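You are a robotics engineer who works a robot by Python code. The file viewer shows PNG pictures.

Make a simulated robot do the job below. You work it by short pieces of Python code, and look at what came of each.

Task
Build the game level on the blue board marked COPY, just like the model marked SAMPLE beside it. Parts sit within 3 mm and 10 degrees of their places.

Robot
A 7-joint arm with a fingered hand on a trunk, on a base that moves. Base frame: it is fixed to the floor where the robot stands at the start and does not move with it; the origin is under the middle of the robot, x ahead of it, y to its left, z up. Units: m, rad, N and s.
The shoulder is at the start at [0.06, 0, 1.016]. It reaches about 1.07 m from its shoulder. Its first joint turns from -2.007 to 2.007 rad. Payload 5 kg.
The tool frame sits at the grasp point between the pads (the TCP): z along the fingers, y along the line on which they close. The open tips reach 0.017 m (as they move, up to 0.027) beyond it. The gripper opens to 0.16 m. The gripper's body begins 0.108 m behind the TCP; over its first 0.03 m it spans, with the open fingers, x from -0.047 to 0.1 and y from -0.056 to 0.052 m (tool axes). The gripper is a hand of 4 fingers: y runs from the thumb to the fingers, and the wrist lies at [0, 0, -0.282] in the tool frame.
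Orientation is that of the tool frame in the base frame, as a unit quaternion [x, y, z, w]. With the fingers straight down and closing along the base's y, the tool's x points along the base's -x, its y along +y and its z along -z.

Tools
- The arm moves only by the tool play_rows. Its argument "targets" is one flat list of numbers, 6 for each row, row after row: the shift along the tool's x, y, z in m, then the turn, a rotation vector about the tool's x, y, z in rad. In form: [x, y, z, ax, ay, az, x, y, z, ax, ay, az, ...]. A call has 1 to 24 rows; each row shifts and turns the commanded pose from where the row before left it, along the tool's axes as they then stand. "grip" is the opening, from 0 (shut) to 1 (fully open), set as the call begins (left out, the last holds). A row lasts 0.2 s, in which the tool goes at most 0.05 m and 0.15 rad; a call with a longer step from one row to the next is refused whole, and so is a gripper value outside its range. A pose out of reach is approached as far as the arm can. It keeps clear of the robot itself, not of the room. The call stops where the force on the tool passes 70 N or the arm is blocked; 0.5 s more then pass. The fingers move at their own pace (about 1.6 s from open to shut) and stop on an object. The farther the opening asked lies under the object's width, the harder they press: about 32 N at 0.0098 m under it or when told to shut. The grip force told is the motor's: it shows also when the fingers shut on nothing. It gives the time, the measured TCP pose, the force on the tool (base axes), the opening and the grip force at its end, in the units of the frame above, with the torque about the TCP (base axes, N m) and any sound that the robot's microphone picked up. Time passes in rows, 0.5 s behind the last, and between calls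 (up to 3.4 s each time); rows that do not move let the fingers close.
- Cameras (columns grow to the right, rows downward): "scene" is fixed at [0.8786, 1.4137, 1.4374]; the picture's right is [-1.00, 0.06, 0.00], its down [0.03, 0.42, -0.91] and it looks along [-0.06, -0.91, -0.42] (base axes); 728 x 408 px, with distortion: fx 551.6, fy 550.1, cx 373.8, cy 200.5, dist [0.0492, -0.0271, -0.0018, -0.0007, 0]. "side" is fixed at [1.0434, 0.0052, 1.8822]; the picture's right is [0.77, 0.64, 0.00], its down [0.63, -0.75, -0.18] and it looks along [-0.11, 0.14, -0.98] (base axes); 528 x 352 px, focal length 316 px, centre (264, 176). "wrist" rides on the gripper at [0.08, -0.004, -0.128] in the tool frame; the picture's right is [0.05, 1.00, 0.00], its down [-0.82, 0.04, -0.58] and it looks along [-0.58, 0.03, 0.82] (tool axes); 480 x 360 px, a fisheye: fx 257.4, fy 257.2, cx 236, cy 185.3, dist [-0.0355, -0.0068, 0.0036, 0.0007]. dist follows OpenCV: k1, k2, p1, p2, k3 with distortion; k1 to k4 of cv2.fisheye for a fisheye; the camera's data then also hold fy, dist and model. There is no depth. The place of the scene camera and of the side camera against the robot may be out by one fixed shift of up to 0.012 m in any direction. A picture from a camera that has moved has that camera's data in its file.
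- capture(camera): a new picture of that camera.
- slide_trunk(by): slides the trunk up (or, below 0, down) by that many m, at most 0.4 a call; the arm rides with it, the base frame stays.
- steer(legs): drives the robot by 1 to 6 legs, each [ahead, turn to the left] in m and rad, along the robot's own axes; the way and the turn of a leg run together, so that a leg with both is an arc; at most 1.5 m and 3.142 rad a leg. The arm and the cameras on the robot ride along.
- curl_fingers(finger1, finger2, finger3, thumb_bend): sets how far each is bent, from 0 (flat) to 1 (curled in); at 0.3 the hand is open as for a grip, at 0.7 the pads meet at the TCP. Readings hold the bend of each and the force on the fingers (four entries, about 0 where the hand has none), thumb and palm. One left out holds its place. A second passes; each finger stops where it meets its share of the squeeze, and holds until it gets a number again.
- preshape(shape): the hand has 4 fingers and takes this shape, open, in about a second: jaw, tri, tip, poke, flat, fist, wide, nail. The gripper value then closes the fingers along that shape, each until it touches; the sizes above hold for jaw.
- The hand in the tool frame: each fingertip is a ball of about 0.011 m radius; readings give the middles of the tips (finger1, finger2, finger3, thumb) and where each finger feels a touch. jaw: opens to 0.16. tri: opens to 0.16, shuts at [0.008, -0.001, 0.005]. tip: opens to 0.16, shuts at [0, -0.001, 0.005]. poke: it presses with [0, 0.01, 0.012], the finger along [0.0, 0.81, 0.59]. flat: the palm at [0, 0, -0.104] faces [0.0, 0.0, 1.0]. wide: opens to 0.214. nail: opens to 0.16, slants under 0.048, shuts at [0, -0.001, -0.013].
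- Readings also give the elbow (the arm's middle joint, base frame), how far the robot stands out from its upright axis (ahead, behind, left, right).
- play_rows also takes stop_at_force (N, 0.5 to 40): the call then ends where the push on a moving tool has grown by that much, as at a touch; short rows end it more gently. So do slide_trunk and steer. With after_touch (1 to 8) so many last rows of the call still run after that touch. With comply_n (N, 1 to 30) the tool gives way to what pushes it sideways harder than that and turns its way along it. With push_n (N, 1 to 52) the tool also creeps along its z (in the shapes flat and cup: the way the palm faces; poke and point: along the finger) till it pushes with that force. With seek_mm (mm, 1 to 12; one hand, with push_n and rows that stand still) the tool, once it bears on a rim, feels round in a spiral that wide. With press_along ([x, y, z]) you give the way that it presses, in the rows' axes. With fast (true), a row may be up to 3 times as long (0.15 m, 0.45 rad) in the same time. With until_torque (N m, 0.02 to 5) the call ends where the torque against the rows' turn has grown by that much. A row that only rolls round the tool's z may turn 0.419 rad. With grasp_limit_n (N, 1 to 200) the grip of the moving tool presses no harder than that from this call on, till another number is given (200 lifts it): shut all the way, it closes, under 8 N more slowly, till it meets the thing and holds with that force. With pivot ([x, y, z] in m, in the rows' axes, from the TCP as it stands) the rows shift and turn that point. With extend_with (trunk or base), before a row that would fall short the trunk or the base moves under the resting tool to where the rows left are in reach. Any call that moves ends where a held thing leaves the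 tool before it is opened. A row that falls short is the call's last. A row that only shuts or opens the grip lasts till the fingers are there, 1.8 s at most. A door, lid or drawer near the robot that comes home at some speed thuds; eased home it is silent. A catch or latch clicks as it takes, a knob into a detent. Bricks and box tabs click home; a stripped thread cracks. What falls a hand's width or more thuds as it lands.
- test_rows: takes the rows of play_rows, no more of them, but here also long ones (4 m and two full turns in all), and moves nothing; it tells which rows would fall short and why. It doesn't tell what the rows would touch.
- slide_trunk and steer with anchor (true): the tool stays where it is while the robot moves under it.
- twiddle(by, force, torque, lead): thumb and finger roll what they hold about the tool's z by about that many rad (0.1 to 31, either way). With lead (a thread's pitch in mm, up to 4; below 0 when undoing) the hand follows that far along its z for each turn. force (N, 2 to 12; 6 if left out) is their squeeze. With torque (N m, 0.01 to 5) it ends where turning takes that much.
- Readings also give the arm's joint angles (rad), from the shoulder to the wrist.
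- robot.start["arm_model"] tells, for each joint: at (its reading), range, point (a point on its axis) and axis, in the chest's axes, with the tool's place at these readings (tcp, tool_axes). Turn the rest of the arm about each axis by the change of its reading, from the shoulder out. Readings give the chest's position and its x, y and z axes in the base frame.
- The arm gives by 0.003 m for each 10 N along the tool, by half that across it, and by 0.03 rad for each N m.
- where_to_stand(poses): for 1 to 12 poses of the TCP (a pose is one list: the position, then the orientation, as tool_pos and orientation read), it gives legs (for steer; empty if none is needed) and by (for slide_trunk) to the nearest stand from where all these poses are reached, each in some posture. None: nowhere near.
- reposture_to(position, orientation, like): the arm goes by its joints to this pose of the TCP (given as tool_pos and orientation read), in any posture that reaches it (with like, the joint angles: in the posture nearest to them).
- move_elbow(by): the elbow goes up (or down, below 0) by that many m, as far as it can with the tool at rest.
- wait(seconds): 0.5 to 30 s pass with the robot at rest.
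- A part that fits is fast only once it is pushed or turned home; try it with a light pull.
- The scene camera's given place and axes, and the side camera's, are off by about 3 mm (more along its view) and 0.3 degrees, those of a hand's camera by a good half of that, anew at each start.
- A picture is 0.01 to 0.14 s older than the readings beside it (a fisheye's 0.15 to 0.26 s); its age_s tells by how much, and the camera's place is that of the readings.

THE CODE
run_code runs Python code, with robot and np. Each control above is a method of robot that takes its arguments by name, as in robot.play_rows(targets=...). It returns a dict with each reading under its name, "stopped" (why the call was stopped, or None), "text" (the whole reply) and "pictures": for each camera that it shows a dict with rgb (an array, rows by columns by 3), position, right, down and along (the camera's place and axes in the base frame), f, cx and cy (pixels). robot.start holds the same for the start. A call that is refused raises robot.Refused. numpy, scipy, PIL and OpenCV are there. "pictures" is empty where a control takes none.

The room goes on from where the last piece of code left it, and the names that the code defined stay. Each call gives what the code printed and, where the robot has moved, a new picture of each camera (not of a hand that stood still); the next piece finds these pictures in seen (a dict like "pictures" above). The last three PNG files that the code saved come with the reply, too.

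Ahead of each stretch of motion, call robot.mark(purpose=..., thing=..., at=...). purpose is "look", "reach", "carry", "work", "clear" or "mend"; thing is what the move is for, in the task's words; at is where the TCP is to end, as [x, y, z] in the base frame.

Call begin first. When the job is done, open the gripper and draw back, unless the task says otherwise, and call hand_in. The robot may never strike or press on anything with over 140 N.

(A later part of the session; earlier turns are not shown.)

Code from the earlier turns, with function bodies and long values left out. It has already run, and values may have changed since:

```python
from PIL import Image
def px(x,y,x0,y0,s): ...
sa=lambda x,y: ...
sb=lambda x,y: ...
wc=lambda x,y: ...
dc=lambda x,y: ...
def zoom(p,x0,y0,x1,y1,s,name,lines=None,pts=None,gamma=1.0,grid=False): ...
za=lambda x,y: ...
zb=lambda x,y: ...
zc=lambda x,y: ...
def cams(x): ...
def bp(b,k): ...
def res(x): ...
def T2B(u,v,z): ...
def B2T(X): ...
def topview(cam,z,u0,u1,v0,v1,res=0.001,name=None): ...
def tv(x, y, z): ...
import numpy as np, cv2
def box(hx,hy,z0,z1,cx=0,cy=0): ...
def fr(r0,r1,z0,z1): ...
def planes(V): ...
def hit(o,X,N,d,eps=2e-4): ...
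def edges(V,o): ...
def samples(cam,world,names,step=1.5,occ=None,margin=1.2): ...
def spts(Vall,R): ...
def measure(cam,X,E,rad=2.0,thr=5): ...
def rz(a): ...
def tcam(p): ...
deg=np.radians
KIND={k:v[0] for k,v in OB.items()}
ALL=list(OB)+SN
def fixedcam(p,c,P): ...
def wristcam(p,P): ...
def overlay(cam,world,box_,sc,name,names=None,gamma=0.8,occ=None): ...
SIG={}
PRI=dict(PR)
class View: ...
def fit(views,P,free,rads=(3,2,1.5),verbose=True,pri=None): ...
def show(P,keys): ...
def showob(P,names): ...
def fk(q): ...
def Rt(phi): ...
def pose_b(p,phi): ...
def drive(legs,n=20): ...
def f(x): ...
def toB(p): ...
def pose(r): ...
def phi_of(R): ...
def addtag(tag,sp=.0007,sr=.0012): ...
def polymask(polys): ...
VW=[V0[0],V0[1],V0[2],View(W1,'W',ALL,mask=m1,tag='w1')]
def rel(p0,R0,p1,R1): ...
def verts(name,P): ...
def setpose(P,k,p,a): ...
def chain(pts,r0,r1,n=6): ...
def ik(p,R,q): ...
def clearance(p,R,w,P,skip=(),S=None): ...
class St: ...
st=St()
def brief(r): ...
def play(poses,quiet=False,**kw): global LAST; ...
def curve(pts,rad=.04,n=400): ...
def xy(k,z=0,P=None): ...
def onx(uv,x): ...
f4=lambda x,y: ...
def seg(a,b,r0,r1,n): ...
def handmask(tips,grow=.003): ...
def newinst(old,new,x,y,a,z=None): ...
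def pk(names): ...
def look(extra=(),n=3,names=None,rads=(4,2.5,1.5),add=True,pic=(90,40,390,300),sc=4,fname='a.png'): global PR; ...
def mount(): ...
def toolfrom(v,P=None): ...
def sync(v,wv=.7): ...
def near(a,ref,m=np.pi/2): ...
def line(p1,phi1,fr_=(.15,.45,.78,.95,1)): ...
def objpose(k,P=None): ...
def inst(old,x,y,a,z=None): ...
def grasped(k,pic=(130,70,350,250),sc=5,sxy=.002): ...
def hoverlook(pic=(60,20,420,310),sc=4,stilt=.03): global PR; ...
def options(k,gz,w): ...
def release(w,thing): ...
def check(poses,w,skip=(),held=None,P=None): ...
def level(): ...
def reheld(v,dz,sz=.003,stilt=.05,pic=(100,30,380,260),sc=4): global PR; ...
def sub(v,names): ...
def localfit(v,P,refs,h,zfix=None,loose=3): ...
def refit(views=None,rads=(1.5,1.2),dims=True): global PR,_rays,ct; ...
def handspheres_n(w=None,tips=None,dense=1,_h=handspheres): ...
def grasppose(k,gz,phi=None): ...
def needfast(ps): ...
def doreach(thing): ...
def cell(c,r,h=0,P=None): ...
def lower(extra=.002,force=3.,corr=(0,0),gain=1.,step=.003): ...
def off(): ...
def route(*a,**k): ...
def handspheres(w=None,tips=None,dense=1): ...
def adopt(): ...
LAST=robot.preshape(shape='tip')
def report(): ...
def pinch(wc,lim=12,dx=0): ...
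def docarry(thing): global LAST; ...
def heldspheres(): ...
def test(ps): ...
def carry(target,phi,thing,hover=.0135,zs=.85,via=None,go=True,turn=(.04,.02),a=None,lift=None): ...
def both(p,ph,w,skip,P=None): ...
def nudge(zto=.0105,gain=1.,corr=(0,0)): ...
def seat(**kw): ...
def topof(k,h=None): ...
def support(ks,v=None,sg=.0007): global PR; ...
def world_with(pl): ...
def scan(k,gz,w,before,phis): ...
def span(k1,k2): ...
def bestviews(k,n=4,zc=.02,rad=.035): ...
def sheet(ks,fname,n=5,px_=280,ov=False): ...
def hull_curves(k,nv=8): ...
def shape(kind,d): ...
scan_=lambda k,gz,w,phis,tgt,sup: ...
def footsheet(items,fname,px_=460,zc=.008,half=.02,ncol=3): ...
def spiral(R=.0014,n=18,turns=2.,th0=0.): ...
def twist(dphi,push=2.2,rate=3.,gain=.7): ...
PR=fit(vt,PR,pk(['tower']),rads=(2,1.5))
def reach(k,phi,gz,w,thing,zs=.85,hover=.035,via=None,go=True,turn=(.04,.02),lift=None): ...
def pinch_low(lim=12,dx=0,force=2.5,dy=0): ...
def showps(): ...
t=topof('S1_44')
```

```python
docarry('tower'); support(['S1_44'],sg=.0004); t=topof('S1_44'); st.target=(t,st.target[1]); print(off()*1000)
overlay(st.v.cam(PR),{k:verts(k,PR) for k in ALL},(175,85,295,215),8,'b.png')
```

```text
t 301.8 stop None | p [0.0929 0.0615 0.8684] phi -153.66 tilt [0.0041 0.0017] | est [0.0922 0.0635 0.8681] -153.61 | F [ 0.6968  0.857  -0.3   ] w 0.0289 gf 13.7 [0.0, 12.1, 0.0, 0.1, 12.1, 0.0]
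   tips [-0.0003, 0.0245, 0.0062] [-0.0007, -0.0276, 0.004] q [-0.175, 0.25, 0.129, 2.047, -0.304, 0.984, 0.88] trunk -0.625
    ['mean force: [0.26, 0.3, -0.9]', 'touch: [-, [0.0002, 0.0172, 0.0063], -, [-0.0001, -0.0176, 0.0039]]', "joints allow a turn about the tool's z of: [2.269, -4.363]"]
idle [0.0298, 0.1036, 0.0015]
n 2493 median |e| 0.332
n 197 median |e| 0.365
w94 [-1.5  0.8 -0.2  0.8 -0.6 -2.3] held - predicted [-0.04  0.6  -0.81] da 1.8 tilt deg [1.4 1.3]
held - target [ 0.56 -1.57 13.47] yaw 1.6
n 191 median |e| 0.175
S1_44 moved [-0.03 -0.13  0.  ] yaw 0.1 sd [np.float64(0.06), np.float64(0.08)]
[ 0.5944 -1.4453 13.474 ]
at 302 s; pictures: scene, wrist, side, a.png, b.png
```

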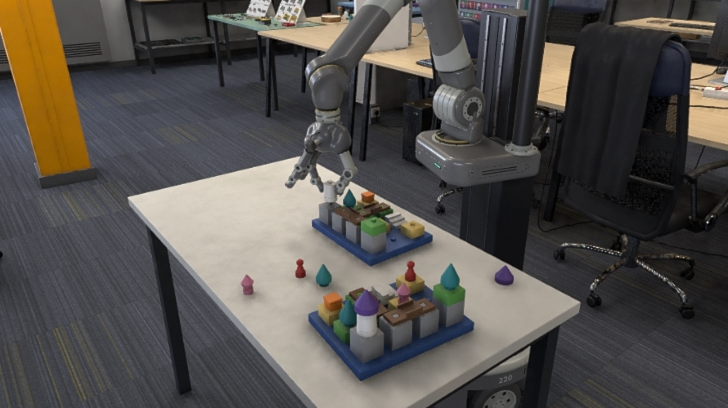

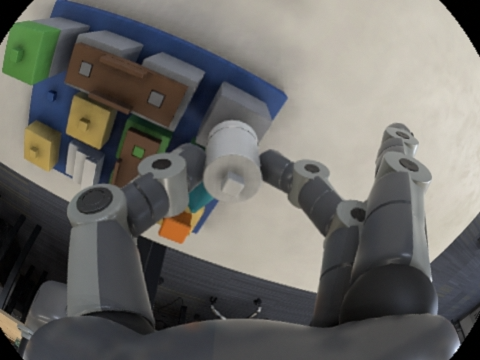

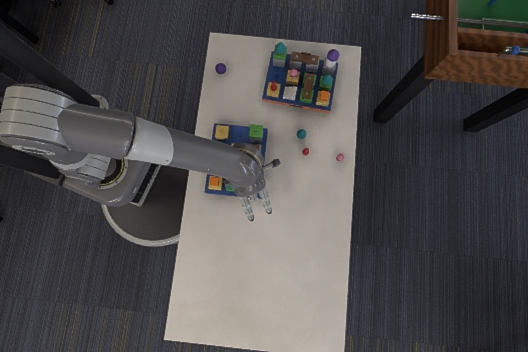

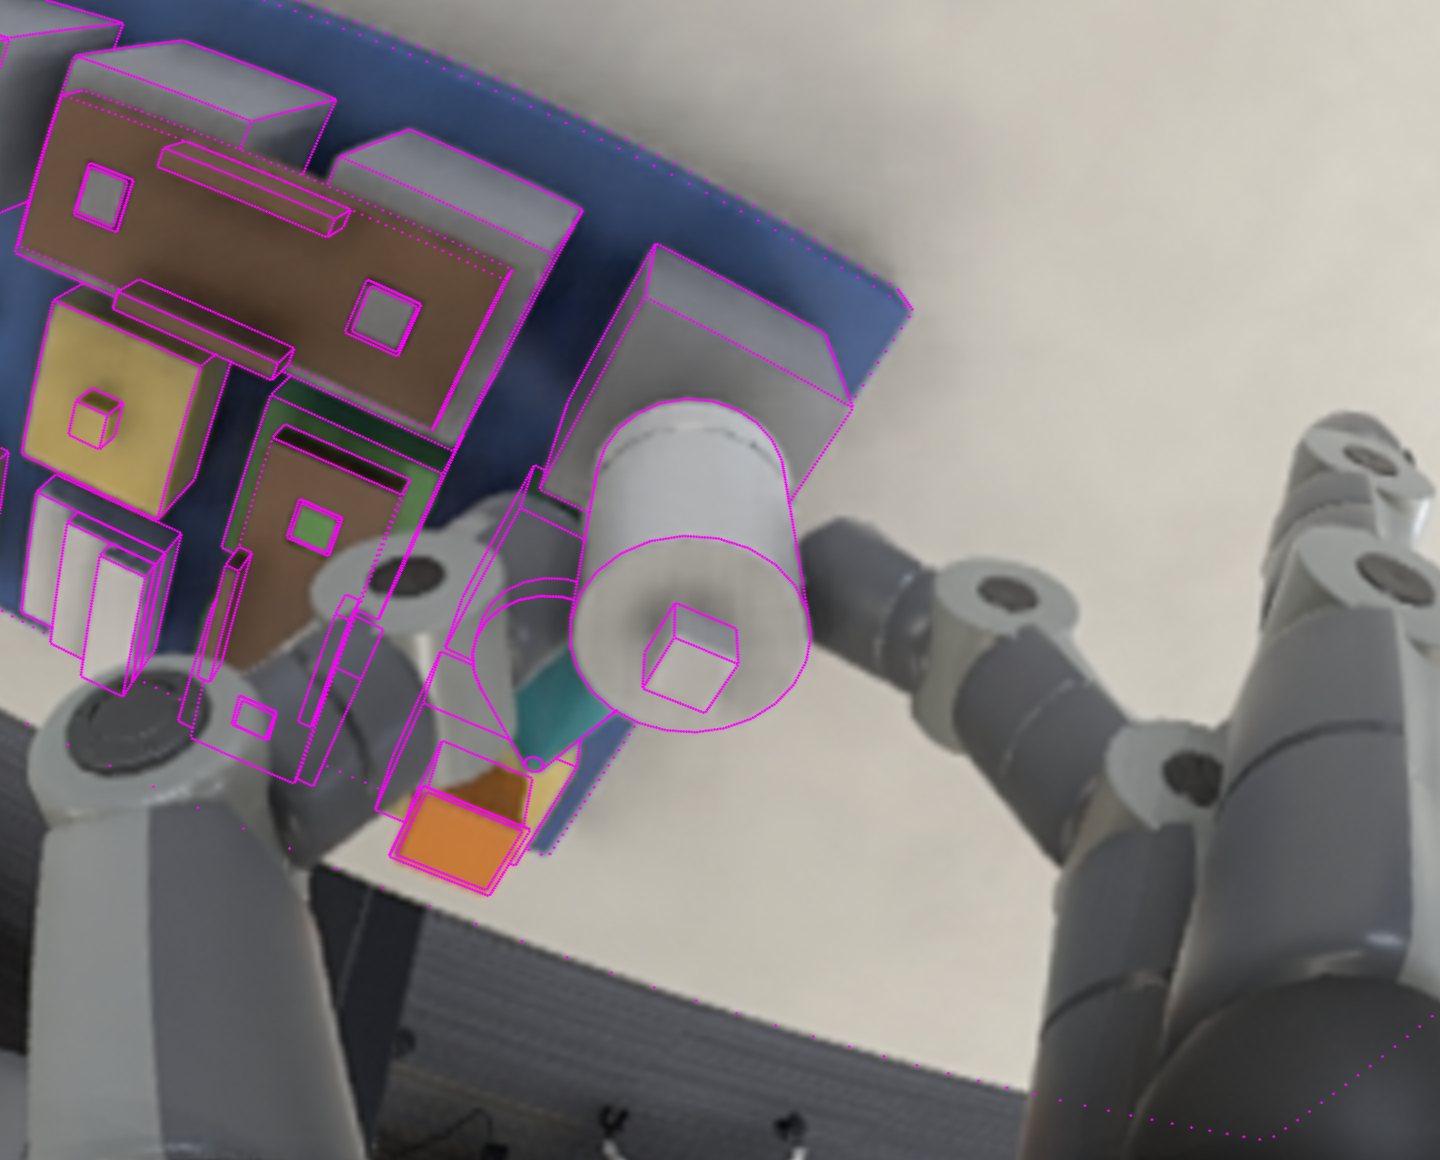

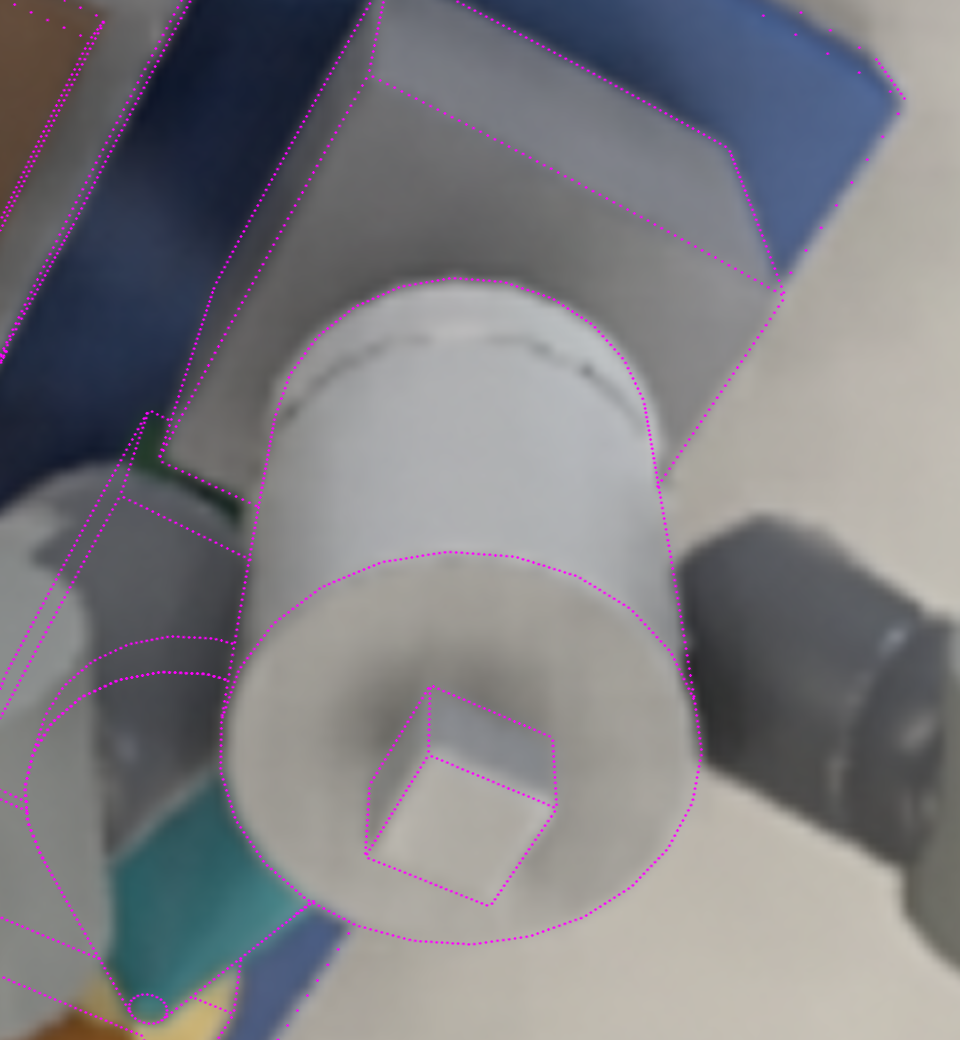

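```python
_shape3=shape
PR['wr0']=PRI['wr0']=.0175; SIG['wr0']=.001; SIG['wr']=.001; PRI['wr']=PR['wr']; SIG['wz']=.001; PRI['wz']=.0475
def shape(kind,d):
    if kind=='tower': return [fr(d['wr0'],d['wr0'],0,.010),fr(d['wr'],d['wr'],.010,d['wz']),box(d['sw'],d['sw'],d['wz'],d['wz']+d['sh'])]
    return _shape3(kind,d)
tw=[k for k in KIND if k.startswith('tower')]; print(tw)
vs=[View(v.p,v.c,[k for k in v.present if k.startswith('tower')],v.present,mask=v.mask,tag=v.tag) for v in VW if v.tag in('w92','w93','w94')]
h=st.held; p0=objpose(h)[0]; SIG[h+'.z']=.0007; SIG[h+'.rx']=SIG[h+'.ry']=.01
PR=fit(vs,PR,pk(tw)+[h+e for e in('.z','.rx','.ry')]+['wr0','wr','wz'],rads=(2,1.5,1.2)); show(PR,['wr0','wr','wz'])
print((objpose(h)[0]-p0)*1000,off()*1000,np.degrees([PR[h+'.rx'],PR[h+'.ry'],PR[h+'.a']]),{k:round(x*1000,2) for k,x in fit.sd.items()})
overlay(st.v.cam(PR),{k:verts(k,PR) for k in ALL},(190,110,280,210),10,'b.png')
```

```text
['tower', 'tower_89', 'tower_90']
n 797 median |e| 0.292
wr0=17.7  wr=16.6  wz=45.7
[ 0.5878 -1.1177  0.2297] [ 1.1821 -2.563  13.7037] [0.624  0.8664 0.831 ] {'tower.x': np.float64(0.11), 'tower.y': np.float64(0.06), 'tower.a': np.float64(27.12), 'tower_89.x': np.float64(0.12), 'tower_89.y': np.float64(0.06), 'tower_89.a': np.float64(17.23), 'tower_90.x': np.float64(0.12), 'tower_90.y': np.float64(0.16), 'tower_90.a': np.float64(18.67), 'tower_90.z': np.float64(0.33), 'tower_90.rx': np.float64(3.78), 'tower_90.ry': np.float64(2.83), 'wr0': np.float64(0.08), 'wr': np.float64(0.06), 'wz': np.float64(0.2)}
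at 302 s; pictures: b.png
```

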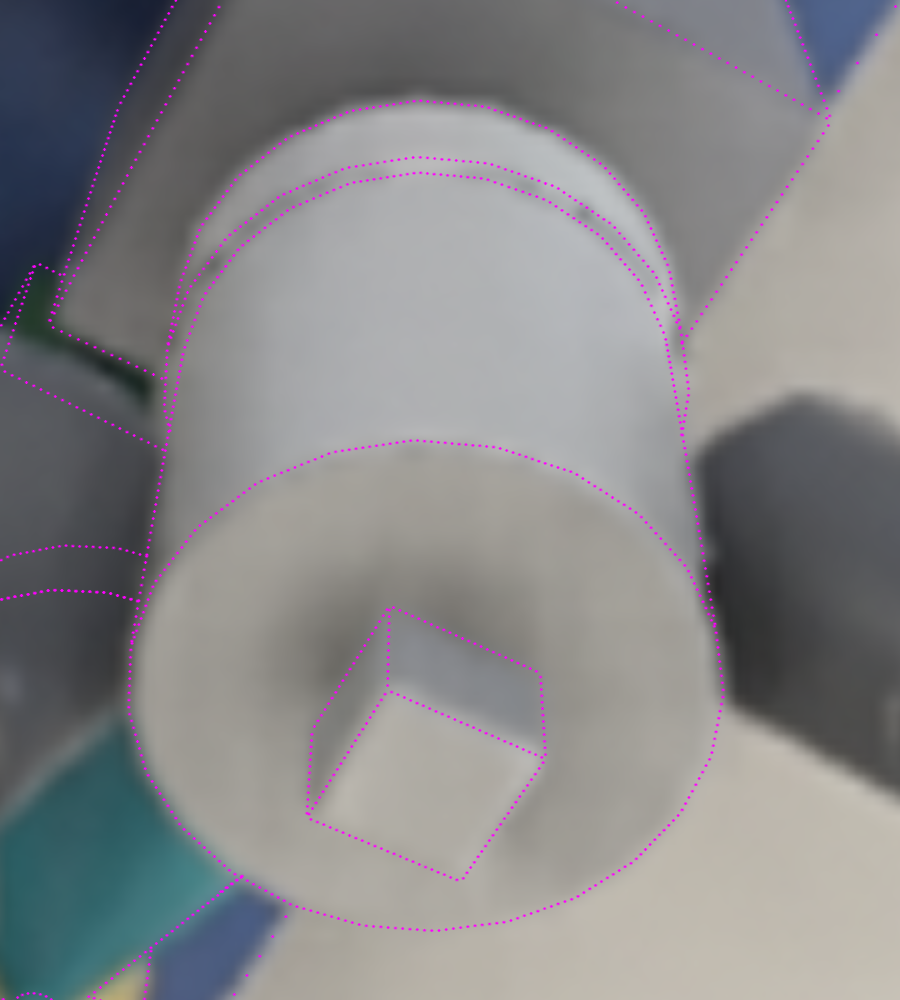

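```python
PRI['wr0'],PRI['wr'],PRI['wz']=PR['wr0'],PR['wr'],PR['wz']; adopt(); print(st.int*1000)
nudge(.0105,gain=.88)
if np.abs(off()[:2]).max()<.0013: lower(gain=.8,force=2.5,extra=.001)
```

```text
[ 0.0784 -0.1076 35.4708]
n 2471 median |e| 0.334
n 288 median |e| 0.283
w95 [-0.7 -0.4 -0.3  1.   0.8 -0.3] held - predicted [ 0.05 -0.04 -0.23] da 0.9 tilt deg [0.8 0.9]
held - target [-0.62 -0.32 10.46] yaw 0.9
asked [-1.04  2.26 -3.2 ] got [-1.8   2.24 -3.24] F [0.1, 0.4, -0.1]
t 305.5 stop stopped in row 6: the force on the tool changed by as much as was asked; the commanded pose now lies on the row's line, as far along as the tool got | p [0.092  0.0653 0.8544] phi -154.58 tilt [ 0.006  -0.0004] | est [0.092  0.0653 0.8544] -154.58 | F [ 0.1088 -0.5551  0.4   ] w 0.0289 gf 12.9 [0.0, 12.4, 0.0, 0.1, 12.5, 0.0]
   tips [-0.0003, 0.0245, 0.0062] [-0.0007, -0.0276, 0.004] q [-0.182, 0.276, 0.126, 2.049, -0.298, 0.949, 0.913] trunk -0.625
    ['touch: [-, [-0.0004, 0.0167, 0.0057], -, [-0.0002, -0.0165, 0.0046]]', "joints allow a turn about the tool's z of: [2.269, -4.363]", "stopped in row 6: the force on the tool changed by as much as was asked; the commanded pose now lies on the row's line, as far along as the tool got"]
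n 2483 median |e| 0.344
n 278 median |e| 0.293
w96 [ 0.9  0.4 -0.5 -0.8 -0.9 -2.5] held - predicted [ 0.3  -0.21 -0.16] da 1.4 tilt deg [0.7 0.5]
held - target [0.42 0.37 0.04] yaw 1.4
at 306 s; pictures: scene, wrist, side, a.png
```

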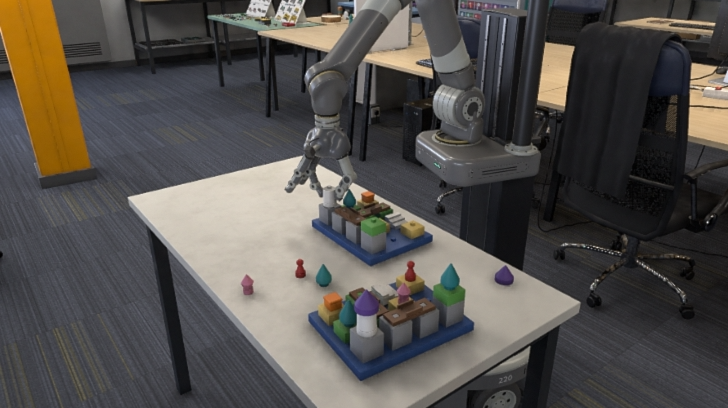

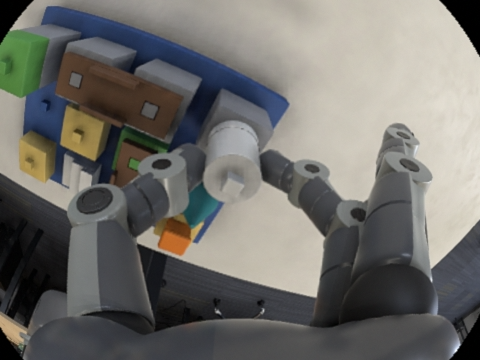

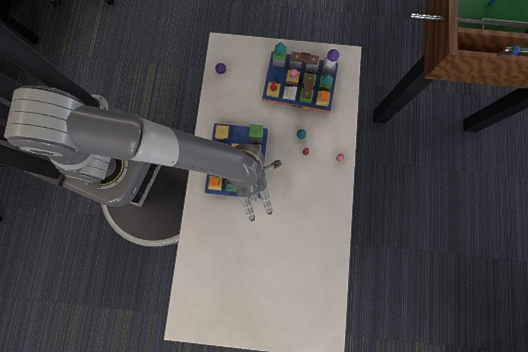

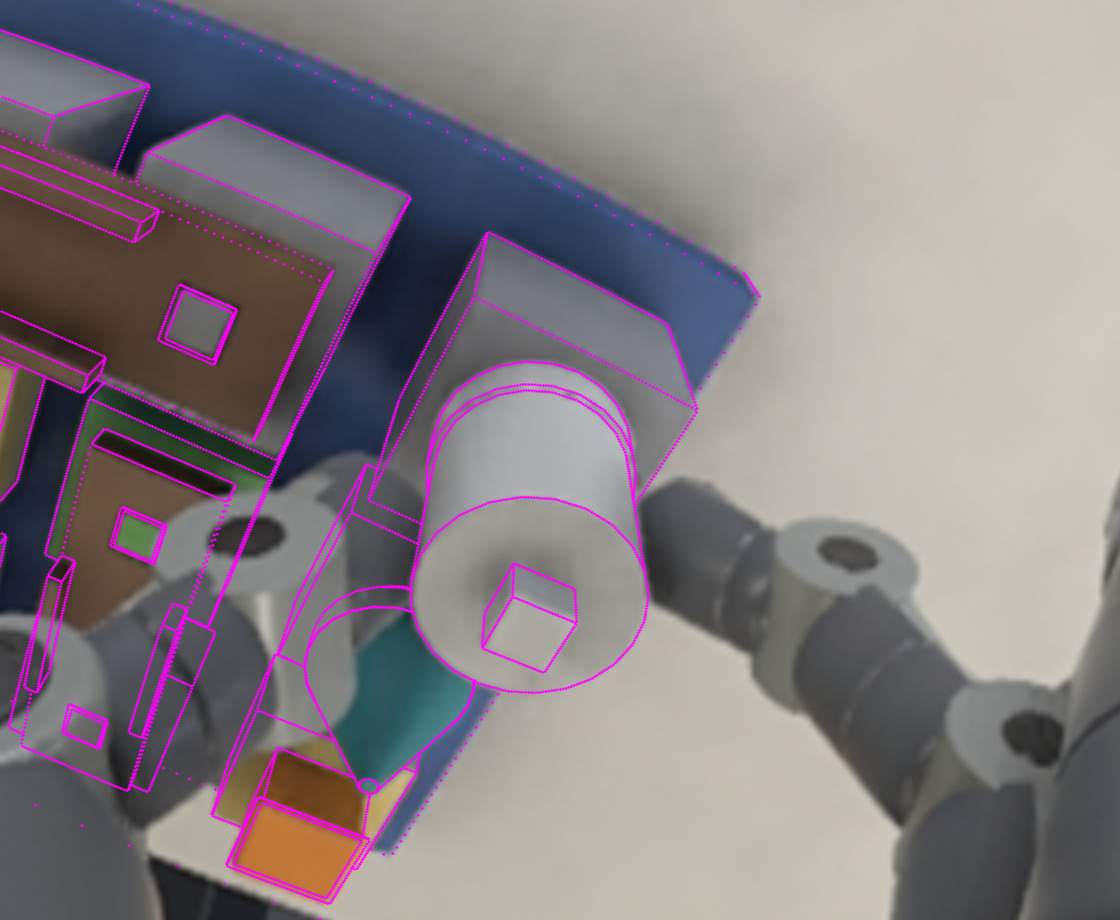

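```python
ws=[v for v in VW if v.c=='W' and v.tag and 1<=int(v.tag[1:])<=45]
ims=[]
for v in ws:
    im=cv2.resize(v.p['rgb'][90:250,130:340],(175,133)); cv2.putText(im,v.tag,(2,12),0,.45,(255,0,0)); ims.append(im)
ims+=[np.zeros_like(ims[0])]*(-len(ims)%8)
Image.fromarray(np.vstack([np.hstack(ims[i:i+8]) for i in range(0,len(ims),8)])).save('a.png')
```

```text
at 306 s; pictures: a.png
```

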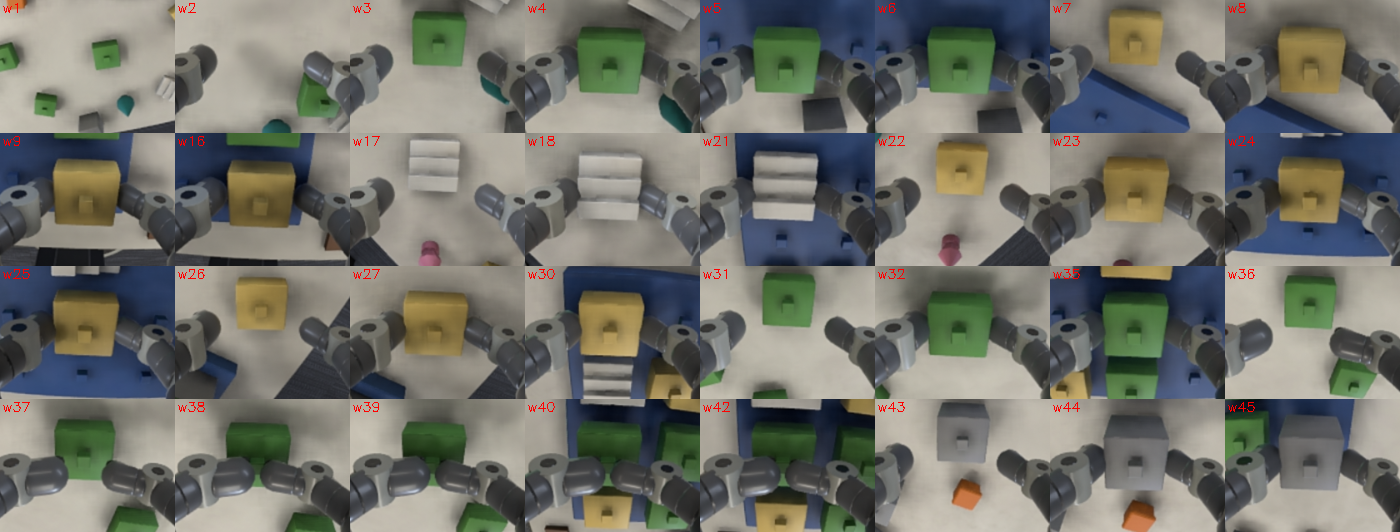

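```python
G={v.tag:v for v in VW if v.tag}
ims=[zoom(G[t].p,150,140,320,225,7,None,gamma=.7) for t in('w36','w37','w38')]
Image.fromarray(np.vstack(ims)).save('a.png')
for t in('w36','w37','w38','w39','w40'):
    v=G[t]; print(t,toolfrom(v)[0],v.meas[0])
sheet(['roof'],'b.png',n=4,px_=350,ov=False)
print([ (k,robot.start[k]) for k in robot.start if k in('shape','bend','fingertips')])
```

```text
w36 [0.3428 0.1655 0.8153] [0.3429 0.1658 0.8156]
w37 [0.3427 0.1653 0.7858] [0.3427 0.1666 0.7856]
w38 [0.3438 0.1654 0.775 ] [0.3449 0.1665 0.774 ]
w39 [0.3437 0.1654 0.79  ] [0.3437 0.1662 0.7895]
w40 [ 0.0291 -0.0589  0.8098] [ 0.0292 -0.0574  0.8097]
[('shape', 'jaw'), ('bend', [0.3, 0.3, 0.3, 0.3]), ('fingertips', [[0.0296, 0.0898, 0.0071], [0.0008, 0.0903, 0.0067], [-0.0299, 0.0902, 0.0072], [0.0009, -0.0923, 0.0045]])]
at 306 s; pictures: a.png, b.png
```

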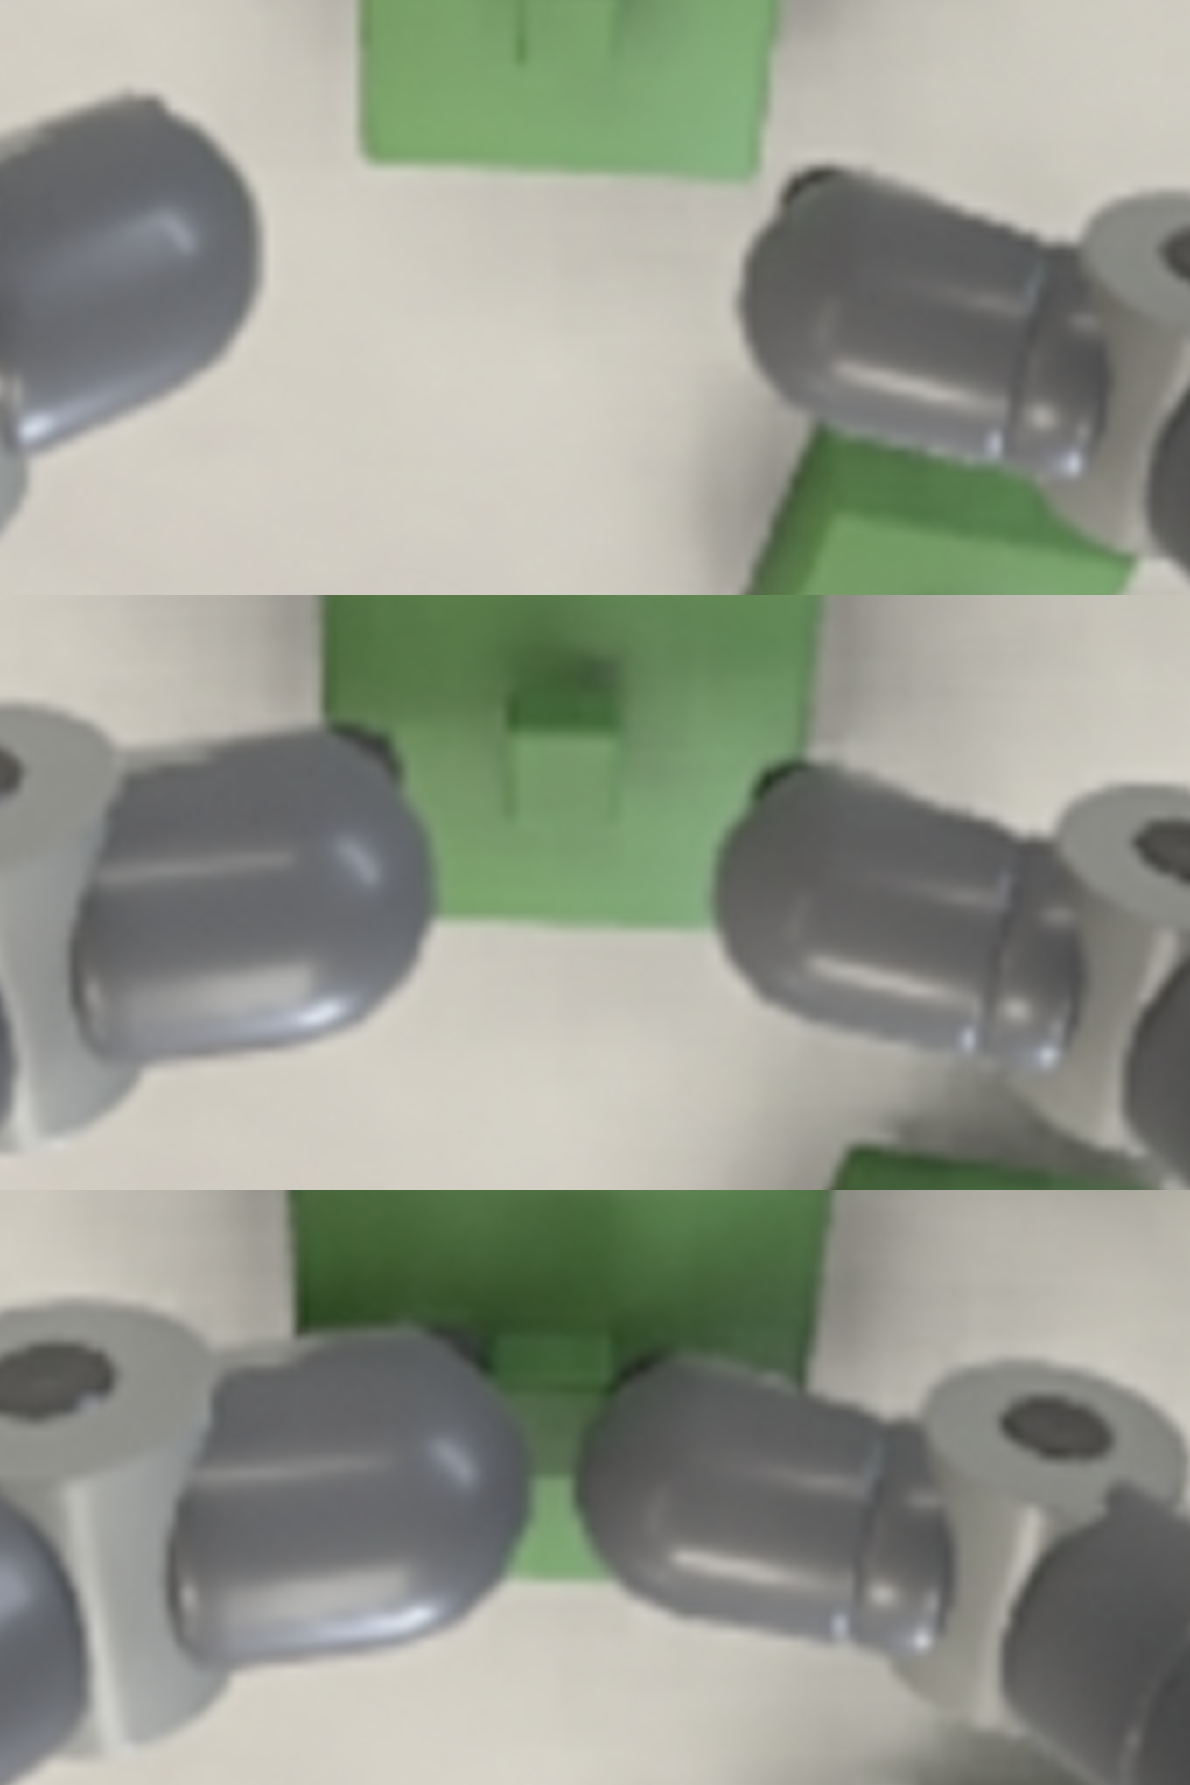

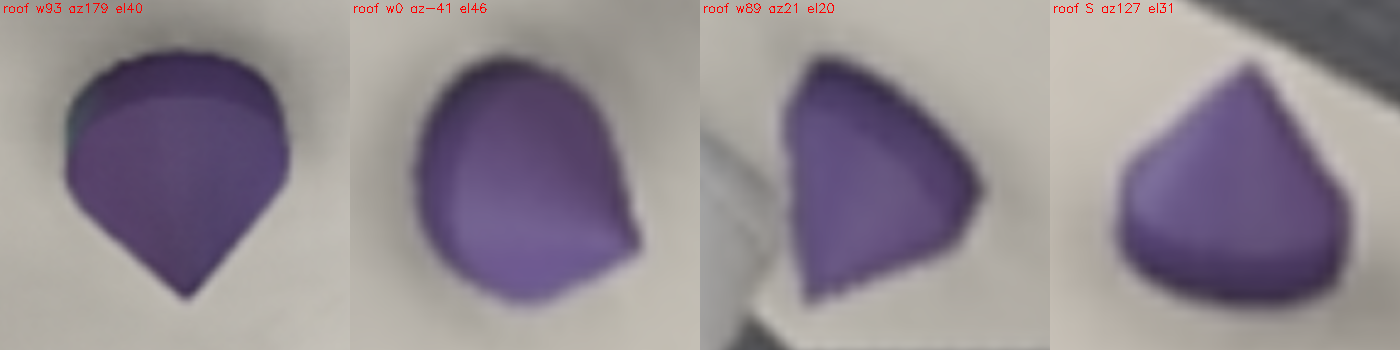

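```python
release(.05,'tower'); st.off=np.zeros(2); KT=st.last
for e in('.x','.y'): PR[KT+e]=PRI[KT+e]=(PR[KT+e]+PR[[k for k in KIND if k.startswith('tower')][-2]+e])/2
print(KT,objpose(KT)[0])
reach('roof',-150,.0155,.05,'roof',zs=.87,lift=.915,via=[np.array([-.1,-.01,.9])],hover=.055,go=False); test(st.ps); showps()
if st.worst>.003: doreach('roof')
```

```text
t 307.0 stop None | p [0.092  0.0655 0.8541] phi -154.58 tilt [ 0.006  -0.0004] | est [0.0917 0.0652 0.8548] -154.54 | F [-0.0558 -0.083  -0.7   ] w 0.0495 gf 0.1 [0.0, 0.0, 0.0, 0.0, 0.0, 0.0]
   tips [-0.0003, 0.0354, 0.0066] [0.0005, -0.0382, 0.0041] q [-0.182, 0.278, 0.126, 2.049, -0.297, 0.948, 0.913] trunk -0.625
    ['mean force: [0.17, -0.05, 0.43]', "joints allow a turn about the tool's z of: [2.269, -4.363]"]
idle [0.03, 0.1232, -0.0138]
tower_93 [0.0914 0.0649 0.8195]
20 rows; clear mm: 8:tower_93 8:tower_93 13 17 20 39 38 48 48 49 46 49 63 66 62 54 41 35 35 35
phi -150.0
every row is in reach
fingertips at the last pose, as now bent (base frame): [[0.641, 0.343, 0.839], [0.549, 0.355, 0.819], [0.614, 0.29, 0.837], [0.484, 0.387, 0.821]]
[[   0.092    0.065    0.865 -154.542]
 [   0.091    0.065    0.882 -154.542]
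 [   0.082    0.061    0.904 -154.53 ]
 [   0.054    0.05     0.912 -154.397]
 [   0.018    0.036    0.909 -154.045]
 [  -0.019    0.022    0.906 -153.615]
 [  -0.056    0.007    0.903 -153.185]
 [  -0.093   -0.007    0.9   -152.756]
 [  -0.13    -0.021    0.896 -152.326]
 [  -0.168   -0.035    0.892 -151.896]
 [  -0.205   -0.048    0.888 -151.467]
 [  -0.242   -0.062    0.883 -151.037]
 [  -0.28    -0.075    0.879 -150.607]
 [  -0.315   -0.088    0.875 -150.23 ]
 [  -0.342   -0.098    0.867 -150.05 ]
 [  -0.355   -0.102    0.849 -150.001]
 [  -0.357   -0.103    0.834 -150.   ]
 [  -0.358   -0.103    0.826 -150.   ]
 [  -0.358   -0.103    0.826 -150.   ]
 [  -0.358   -0.103    0.826 -150.   ]]
t 311.1 stop None | p [-0.3587 -0.1031  0.8256] phi -150.32 tilt [-0.002   0.0001] | est [-0.3579 -0.1033  0.8255] -150.00 | F [ 0.   0.  -0.5] w 0.05 gf 0.1 [0.1, 0.0, 0.0, 0.1, 0.0, 0.0]
   tips [-0.0003, 0.0354, 0.0066] [0.0005, -0.0382, 0.0041] q [-0.967, 0.513, 0.407, 1.817, -0.525, 1.009, 1.979] trunk -0.625
    ['mean force: [0.09, -0.07, 0.2]', "joints allow a turn about the tool's z of: [1.571, -5.236]"]
n 625 median |e| 0.306
w97 [ 0.7  0.7 -0.4  1.4  0.5 -0.4]
shift [-0.3292  0.4855] 0.0
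at 311 s; pictures: scene, wrist, side, a.png
```

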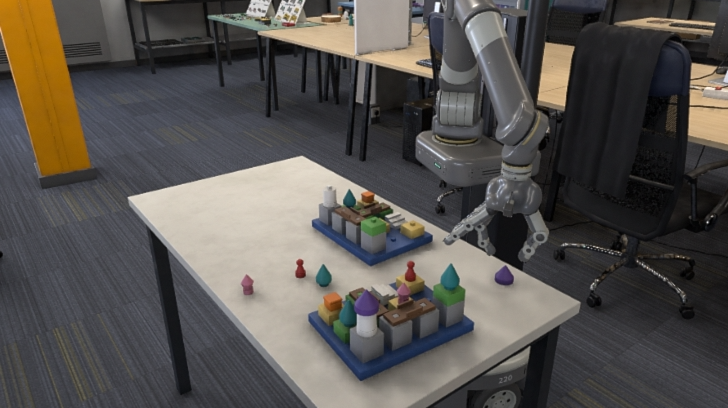

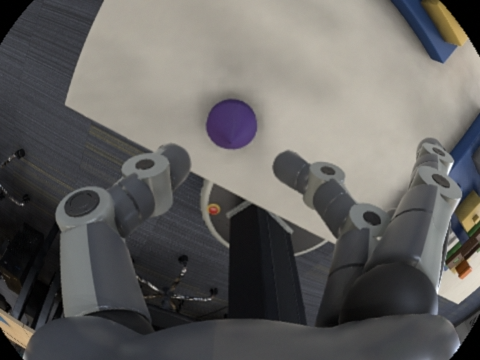

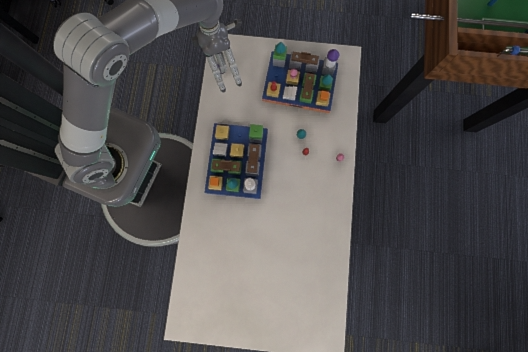

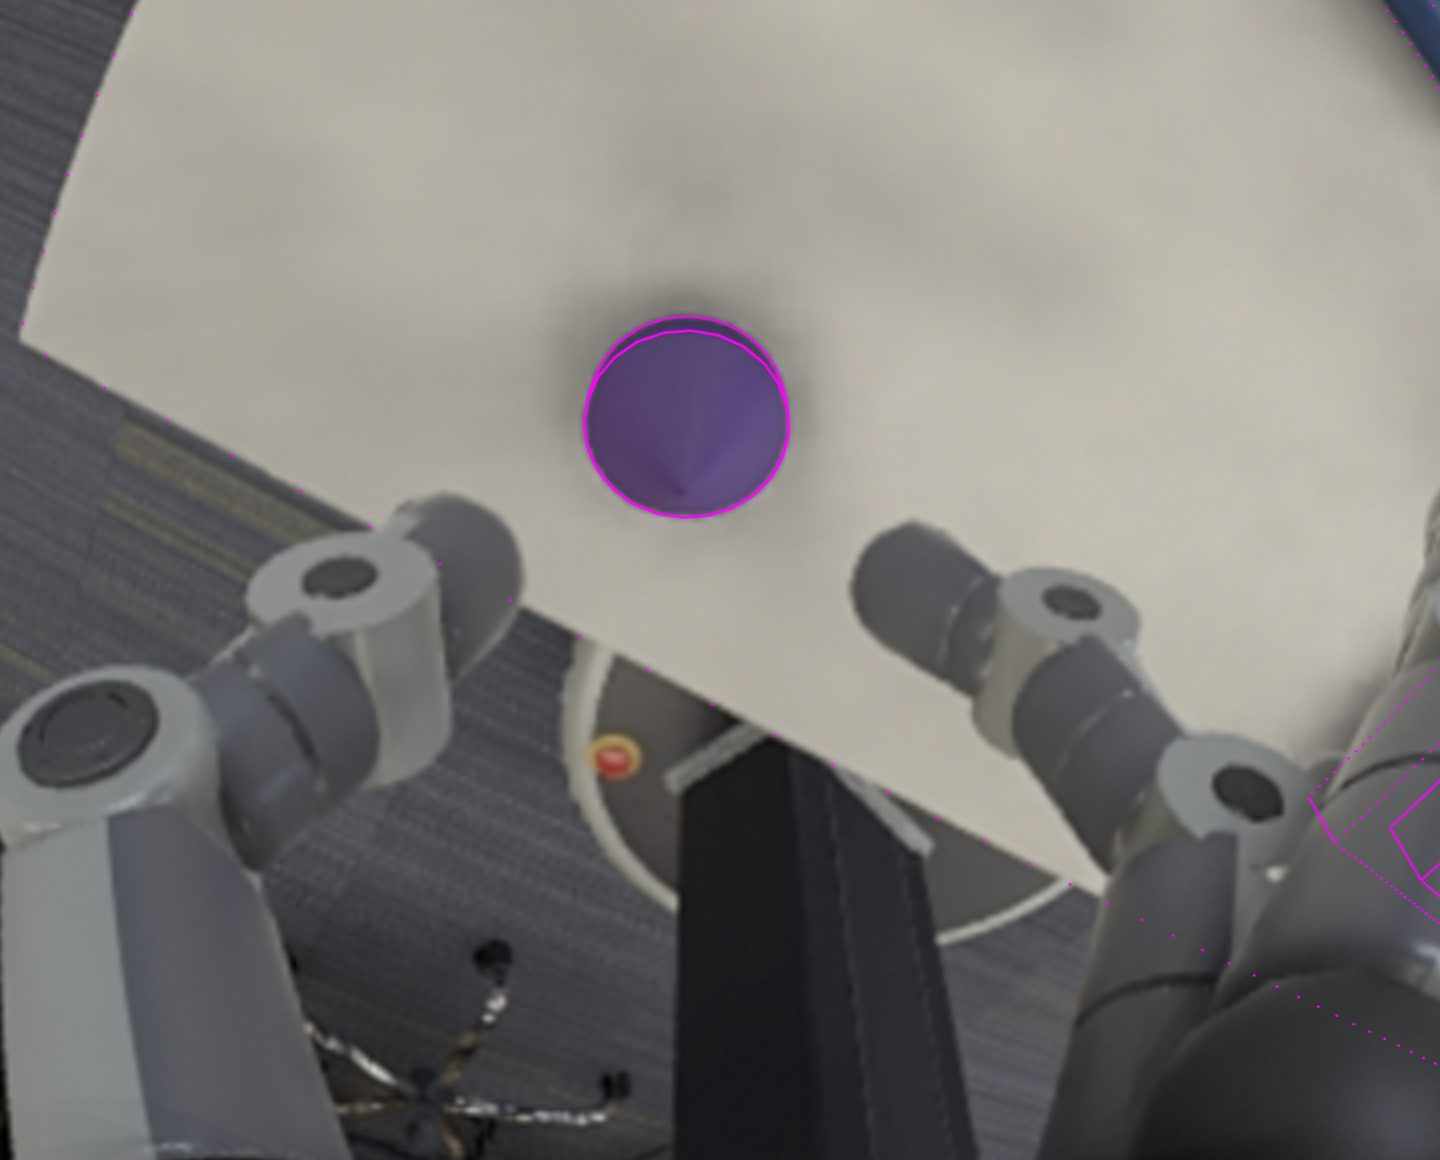

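```python
LAST=robot.preshape(shape='nail'); print(LAST['fingertips'],LAST['grip_width'])
g=xy('roof',PR['zt']+.030)-Rt(st.phi)@[0,-.001,0]; st.g=xy('roof',PR['zt']+.001)
robot.mark(purpose='reach',thing='roof',at=toB(st.g))
ps=[(st.p+(g-st.p)*f,st.phi) for f in(.04,.12,.25,.42,.6,.78,.92,1,1)]
r=play(ps,w=.047); print(r['fingertips'],r['bend'])
v=look(pk(['roof']),pic=(130,70,350,250),sc=5); sync(v); st.v=v; print(toolfrom(v)[1].T@(xy('roof',PR['zt'])-toolfrom(v)[0])*1000)
```

```text
[[0.0297, 0.1239, -0.0148], [0.0001, 0.0902, 0.0075], [-0.0301, 0.1217, -0.0124], [-0.0008, -0.0883, 0.006]] 0.1599
t 314.4 stop None | p [-0.359  -0.1016  0.7793] phi -150.32 tilt [-0.002   0.0001] | est [-0.3578 -0.1023  0.78  ] -150.10 | F [-0.9701  0.1702  0.2   ] w 0.0487 gf 1.6 [0.0, 0.1, 0.0, 0.0, 0.0, 0.1]
   tips [-0.0001, 0.0304, -0.013] [0.0, -0.0367, -0.0065] q [-0.991, 0.588, 0.377, 1.836, -0.532, 0.902, 2.04] trunk -0.625
    ["joints allow a turn about the tool's z of: [1.571, -5.411]"]
[[0.0301, 0.122, -0.0125], [-0.0001, 0.0304, -0.013], [-0.0303, 0.1196, -0.0096], [0.0, -0.0367, -0.0065]] [0.04, 0.65, 0.05, 0.5]
n 570 median |e| 0.259
w98 [ 0.1  0.7 -2.3  2.5  0.8 -1.6]
[-0.8354  0.1686 29.5971]
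at 314 s; pictures: scene, wrist, side, a.png
```

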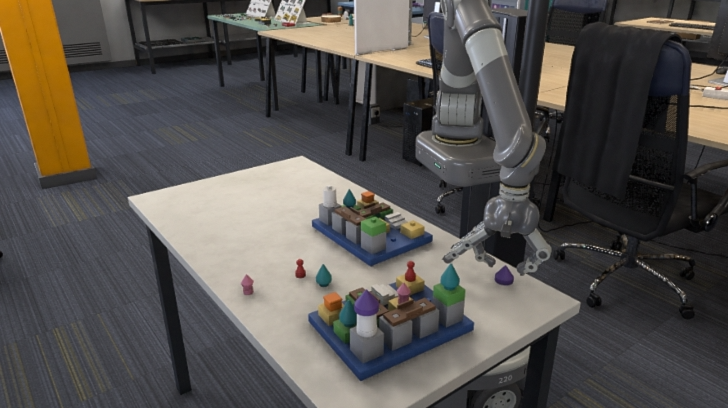

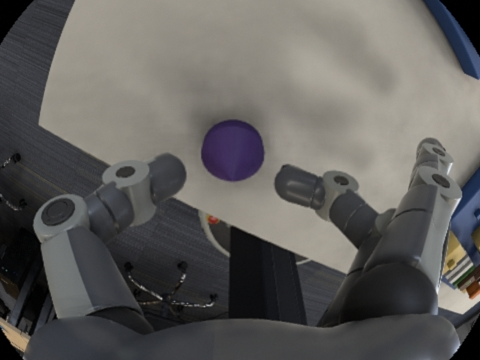

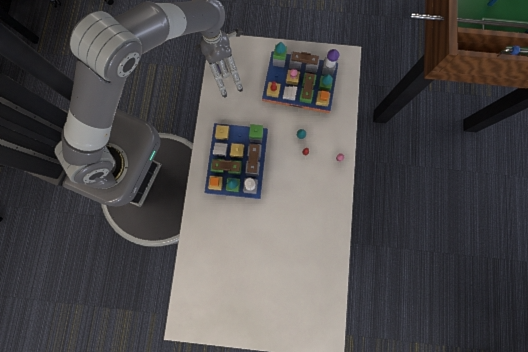

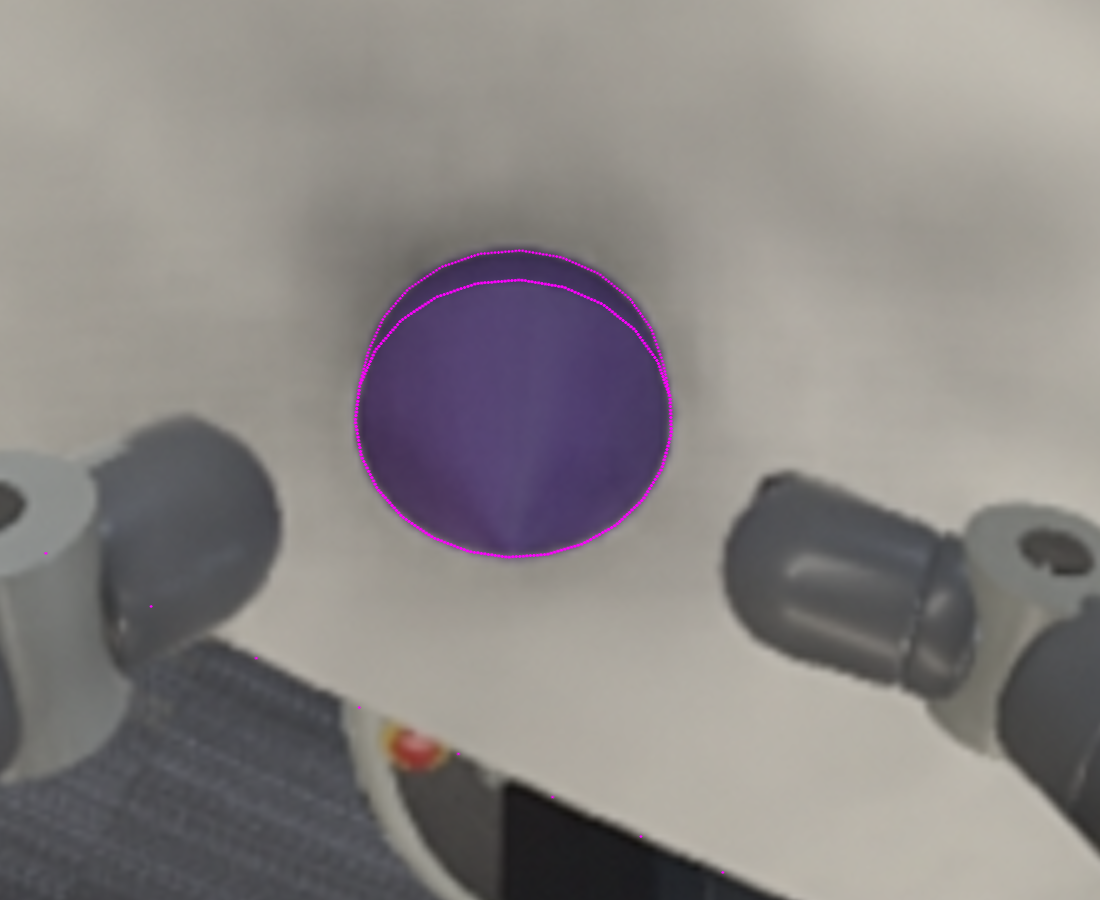

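```python
LAST=robot.wait(seconds=.5); brief(LAST); print(LAST['fingertips'],LAST['bend'])
v=look(pk(['roof']),pic=(130,70,350,250),sc=5); sync(v); st.v=v; print(toolfrom(v)[1].T@(xy('roof',PR['zt'])-toolfrom(v)[0])*1000)
```

```text
t 314.9 stop None | p [-0.359  -0.1016  0.7794] phi -150.32 tilt [-0.002   0.0001] | est [-0.359  -0.1025  0.7797] -150.13 | F [-0.0844 -0.3048  0.    ] w 0.0478 gf 0.1 [0.0, 0.0, 0.1, 0.0, 0.1, 0.0]
   tips [0.0003, 0.0339, -0.0116] [-0.0004, -0.0361, -0.0146] q [-0.991, 0.588, 0.377, 1.836, -0.532, 0.902, 2.04] trunk -0.625
    ['mean force: [-0.04, 0.13, -0.11]']
[[0.0293, 0.1235, -0.0147], [0.0003, 0.0339, -0.0116], [-0.0297, 0.1178, -0.0087], [-0.0004, -0.0361, -0.0146]] [0.02, 0.62, 0.06, 0.46]
n 586 median |e| 0.259
w99 [ 0.1  0.7 -2.1  2.6  0.8 -1.6]
[-0.8318  0.1083 29.8313]
at 315 s; pictures: scene, wrist, side, a.png
```

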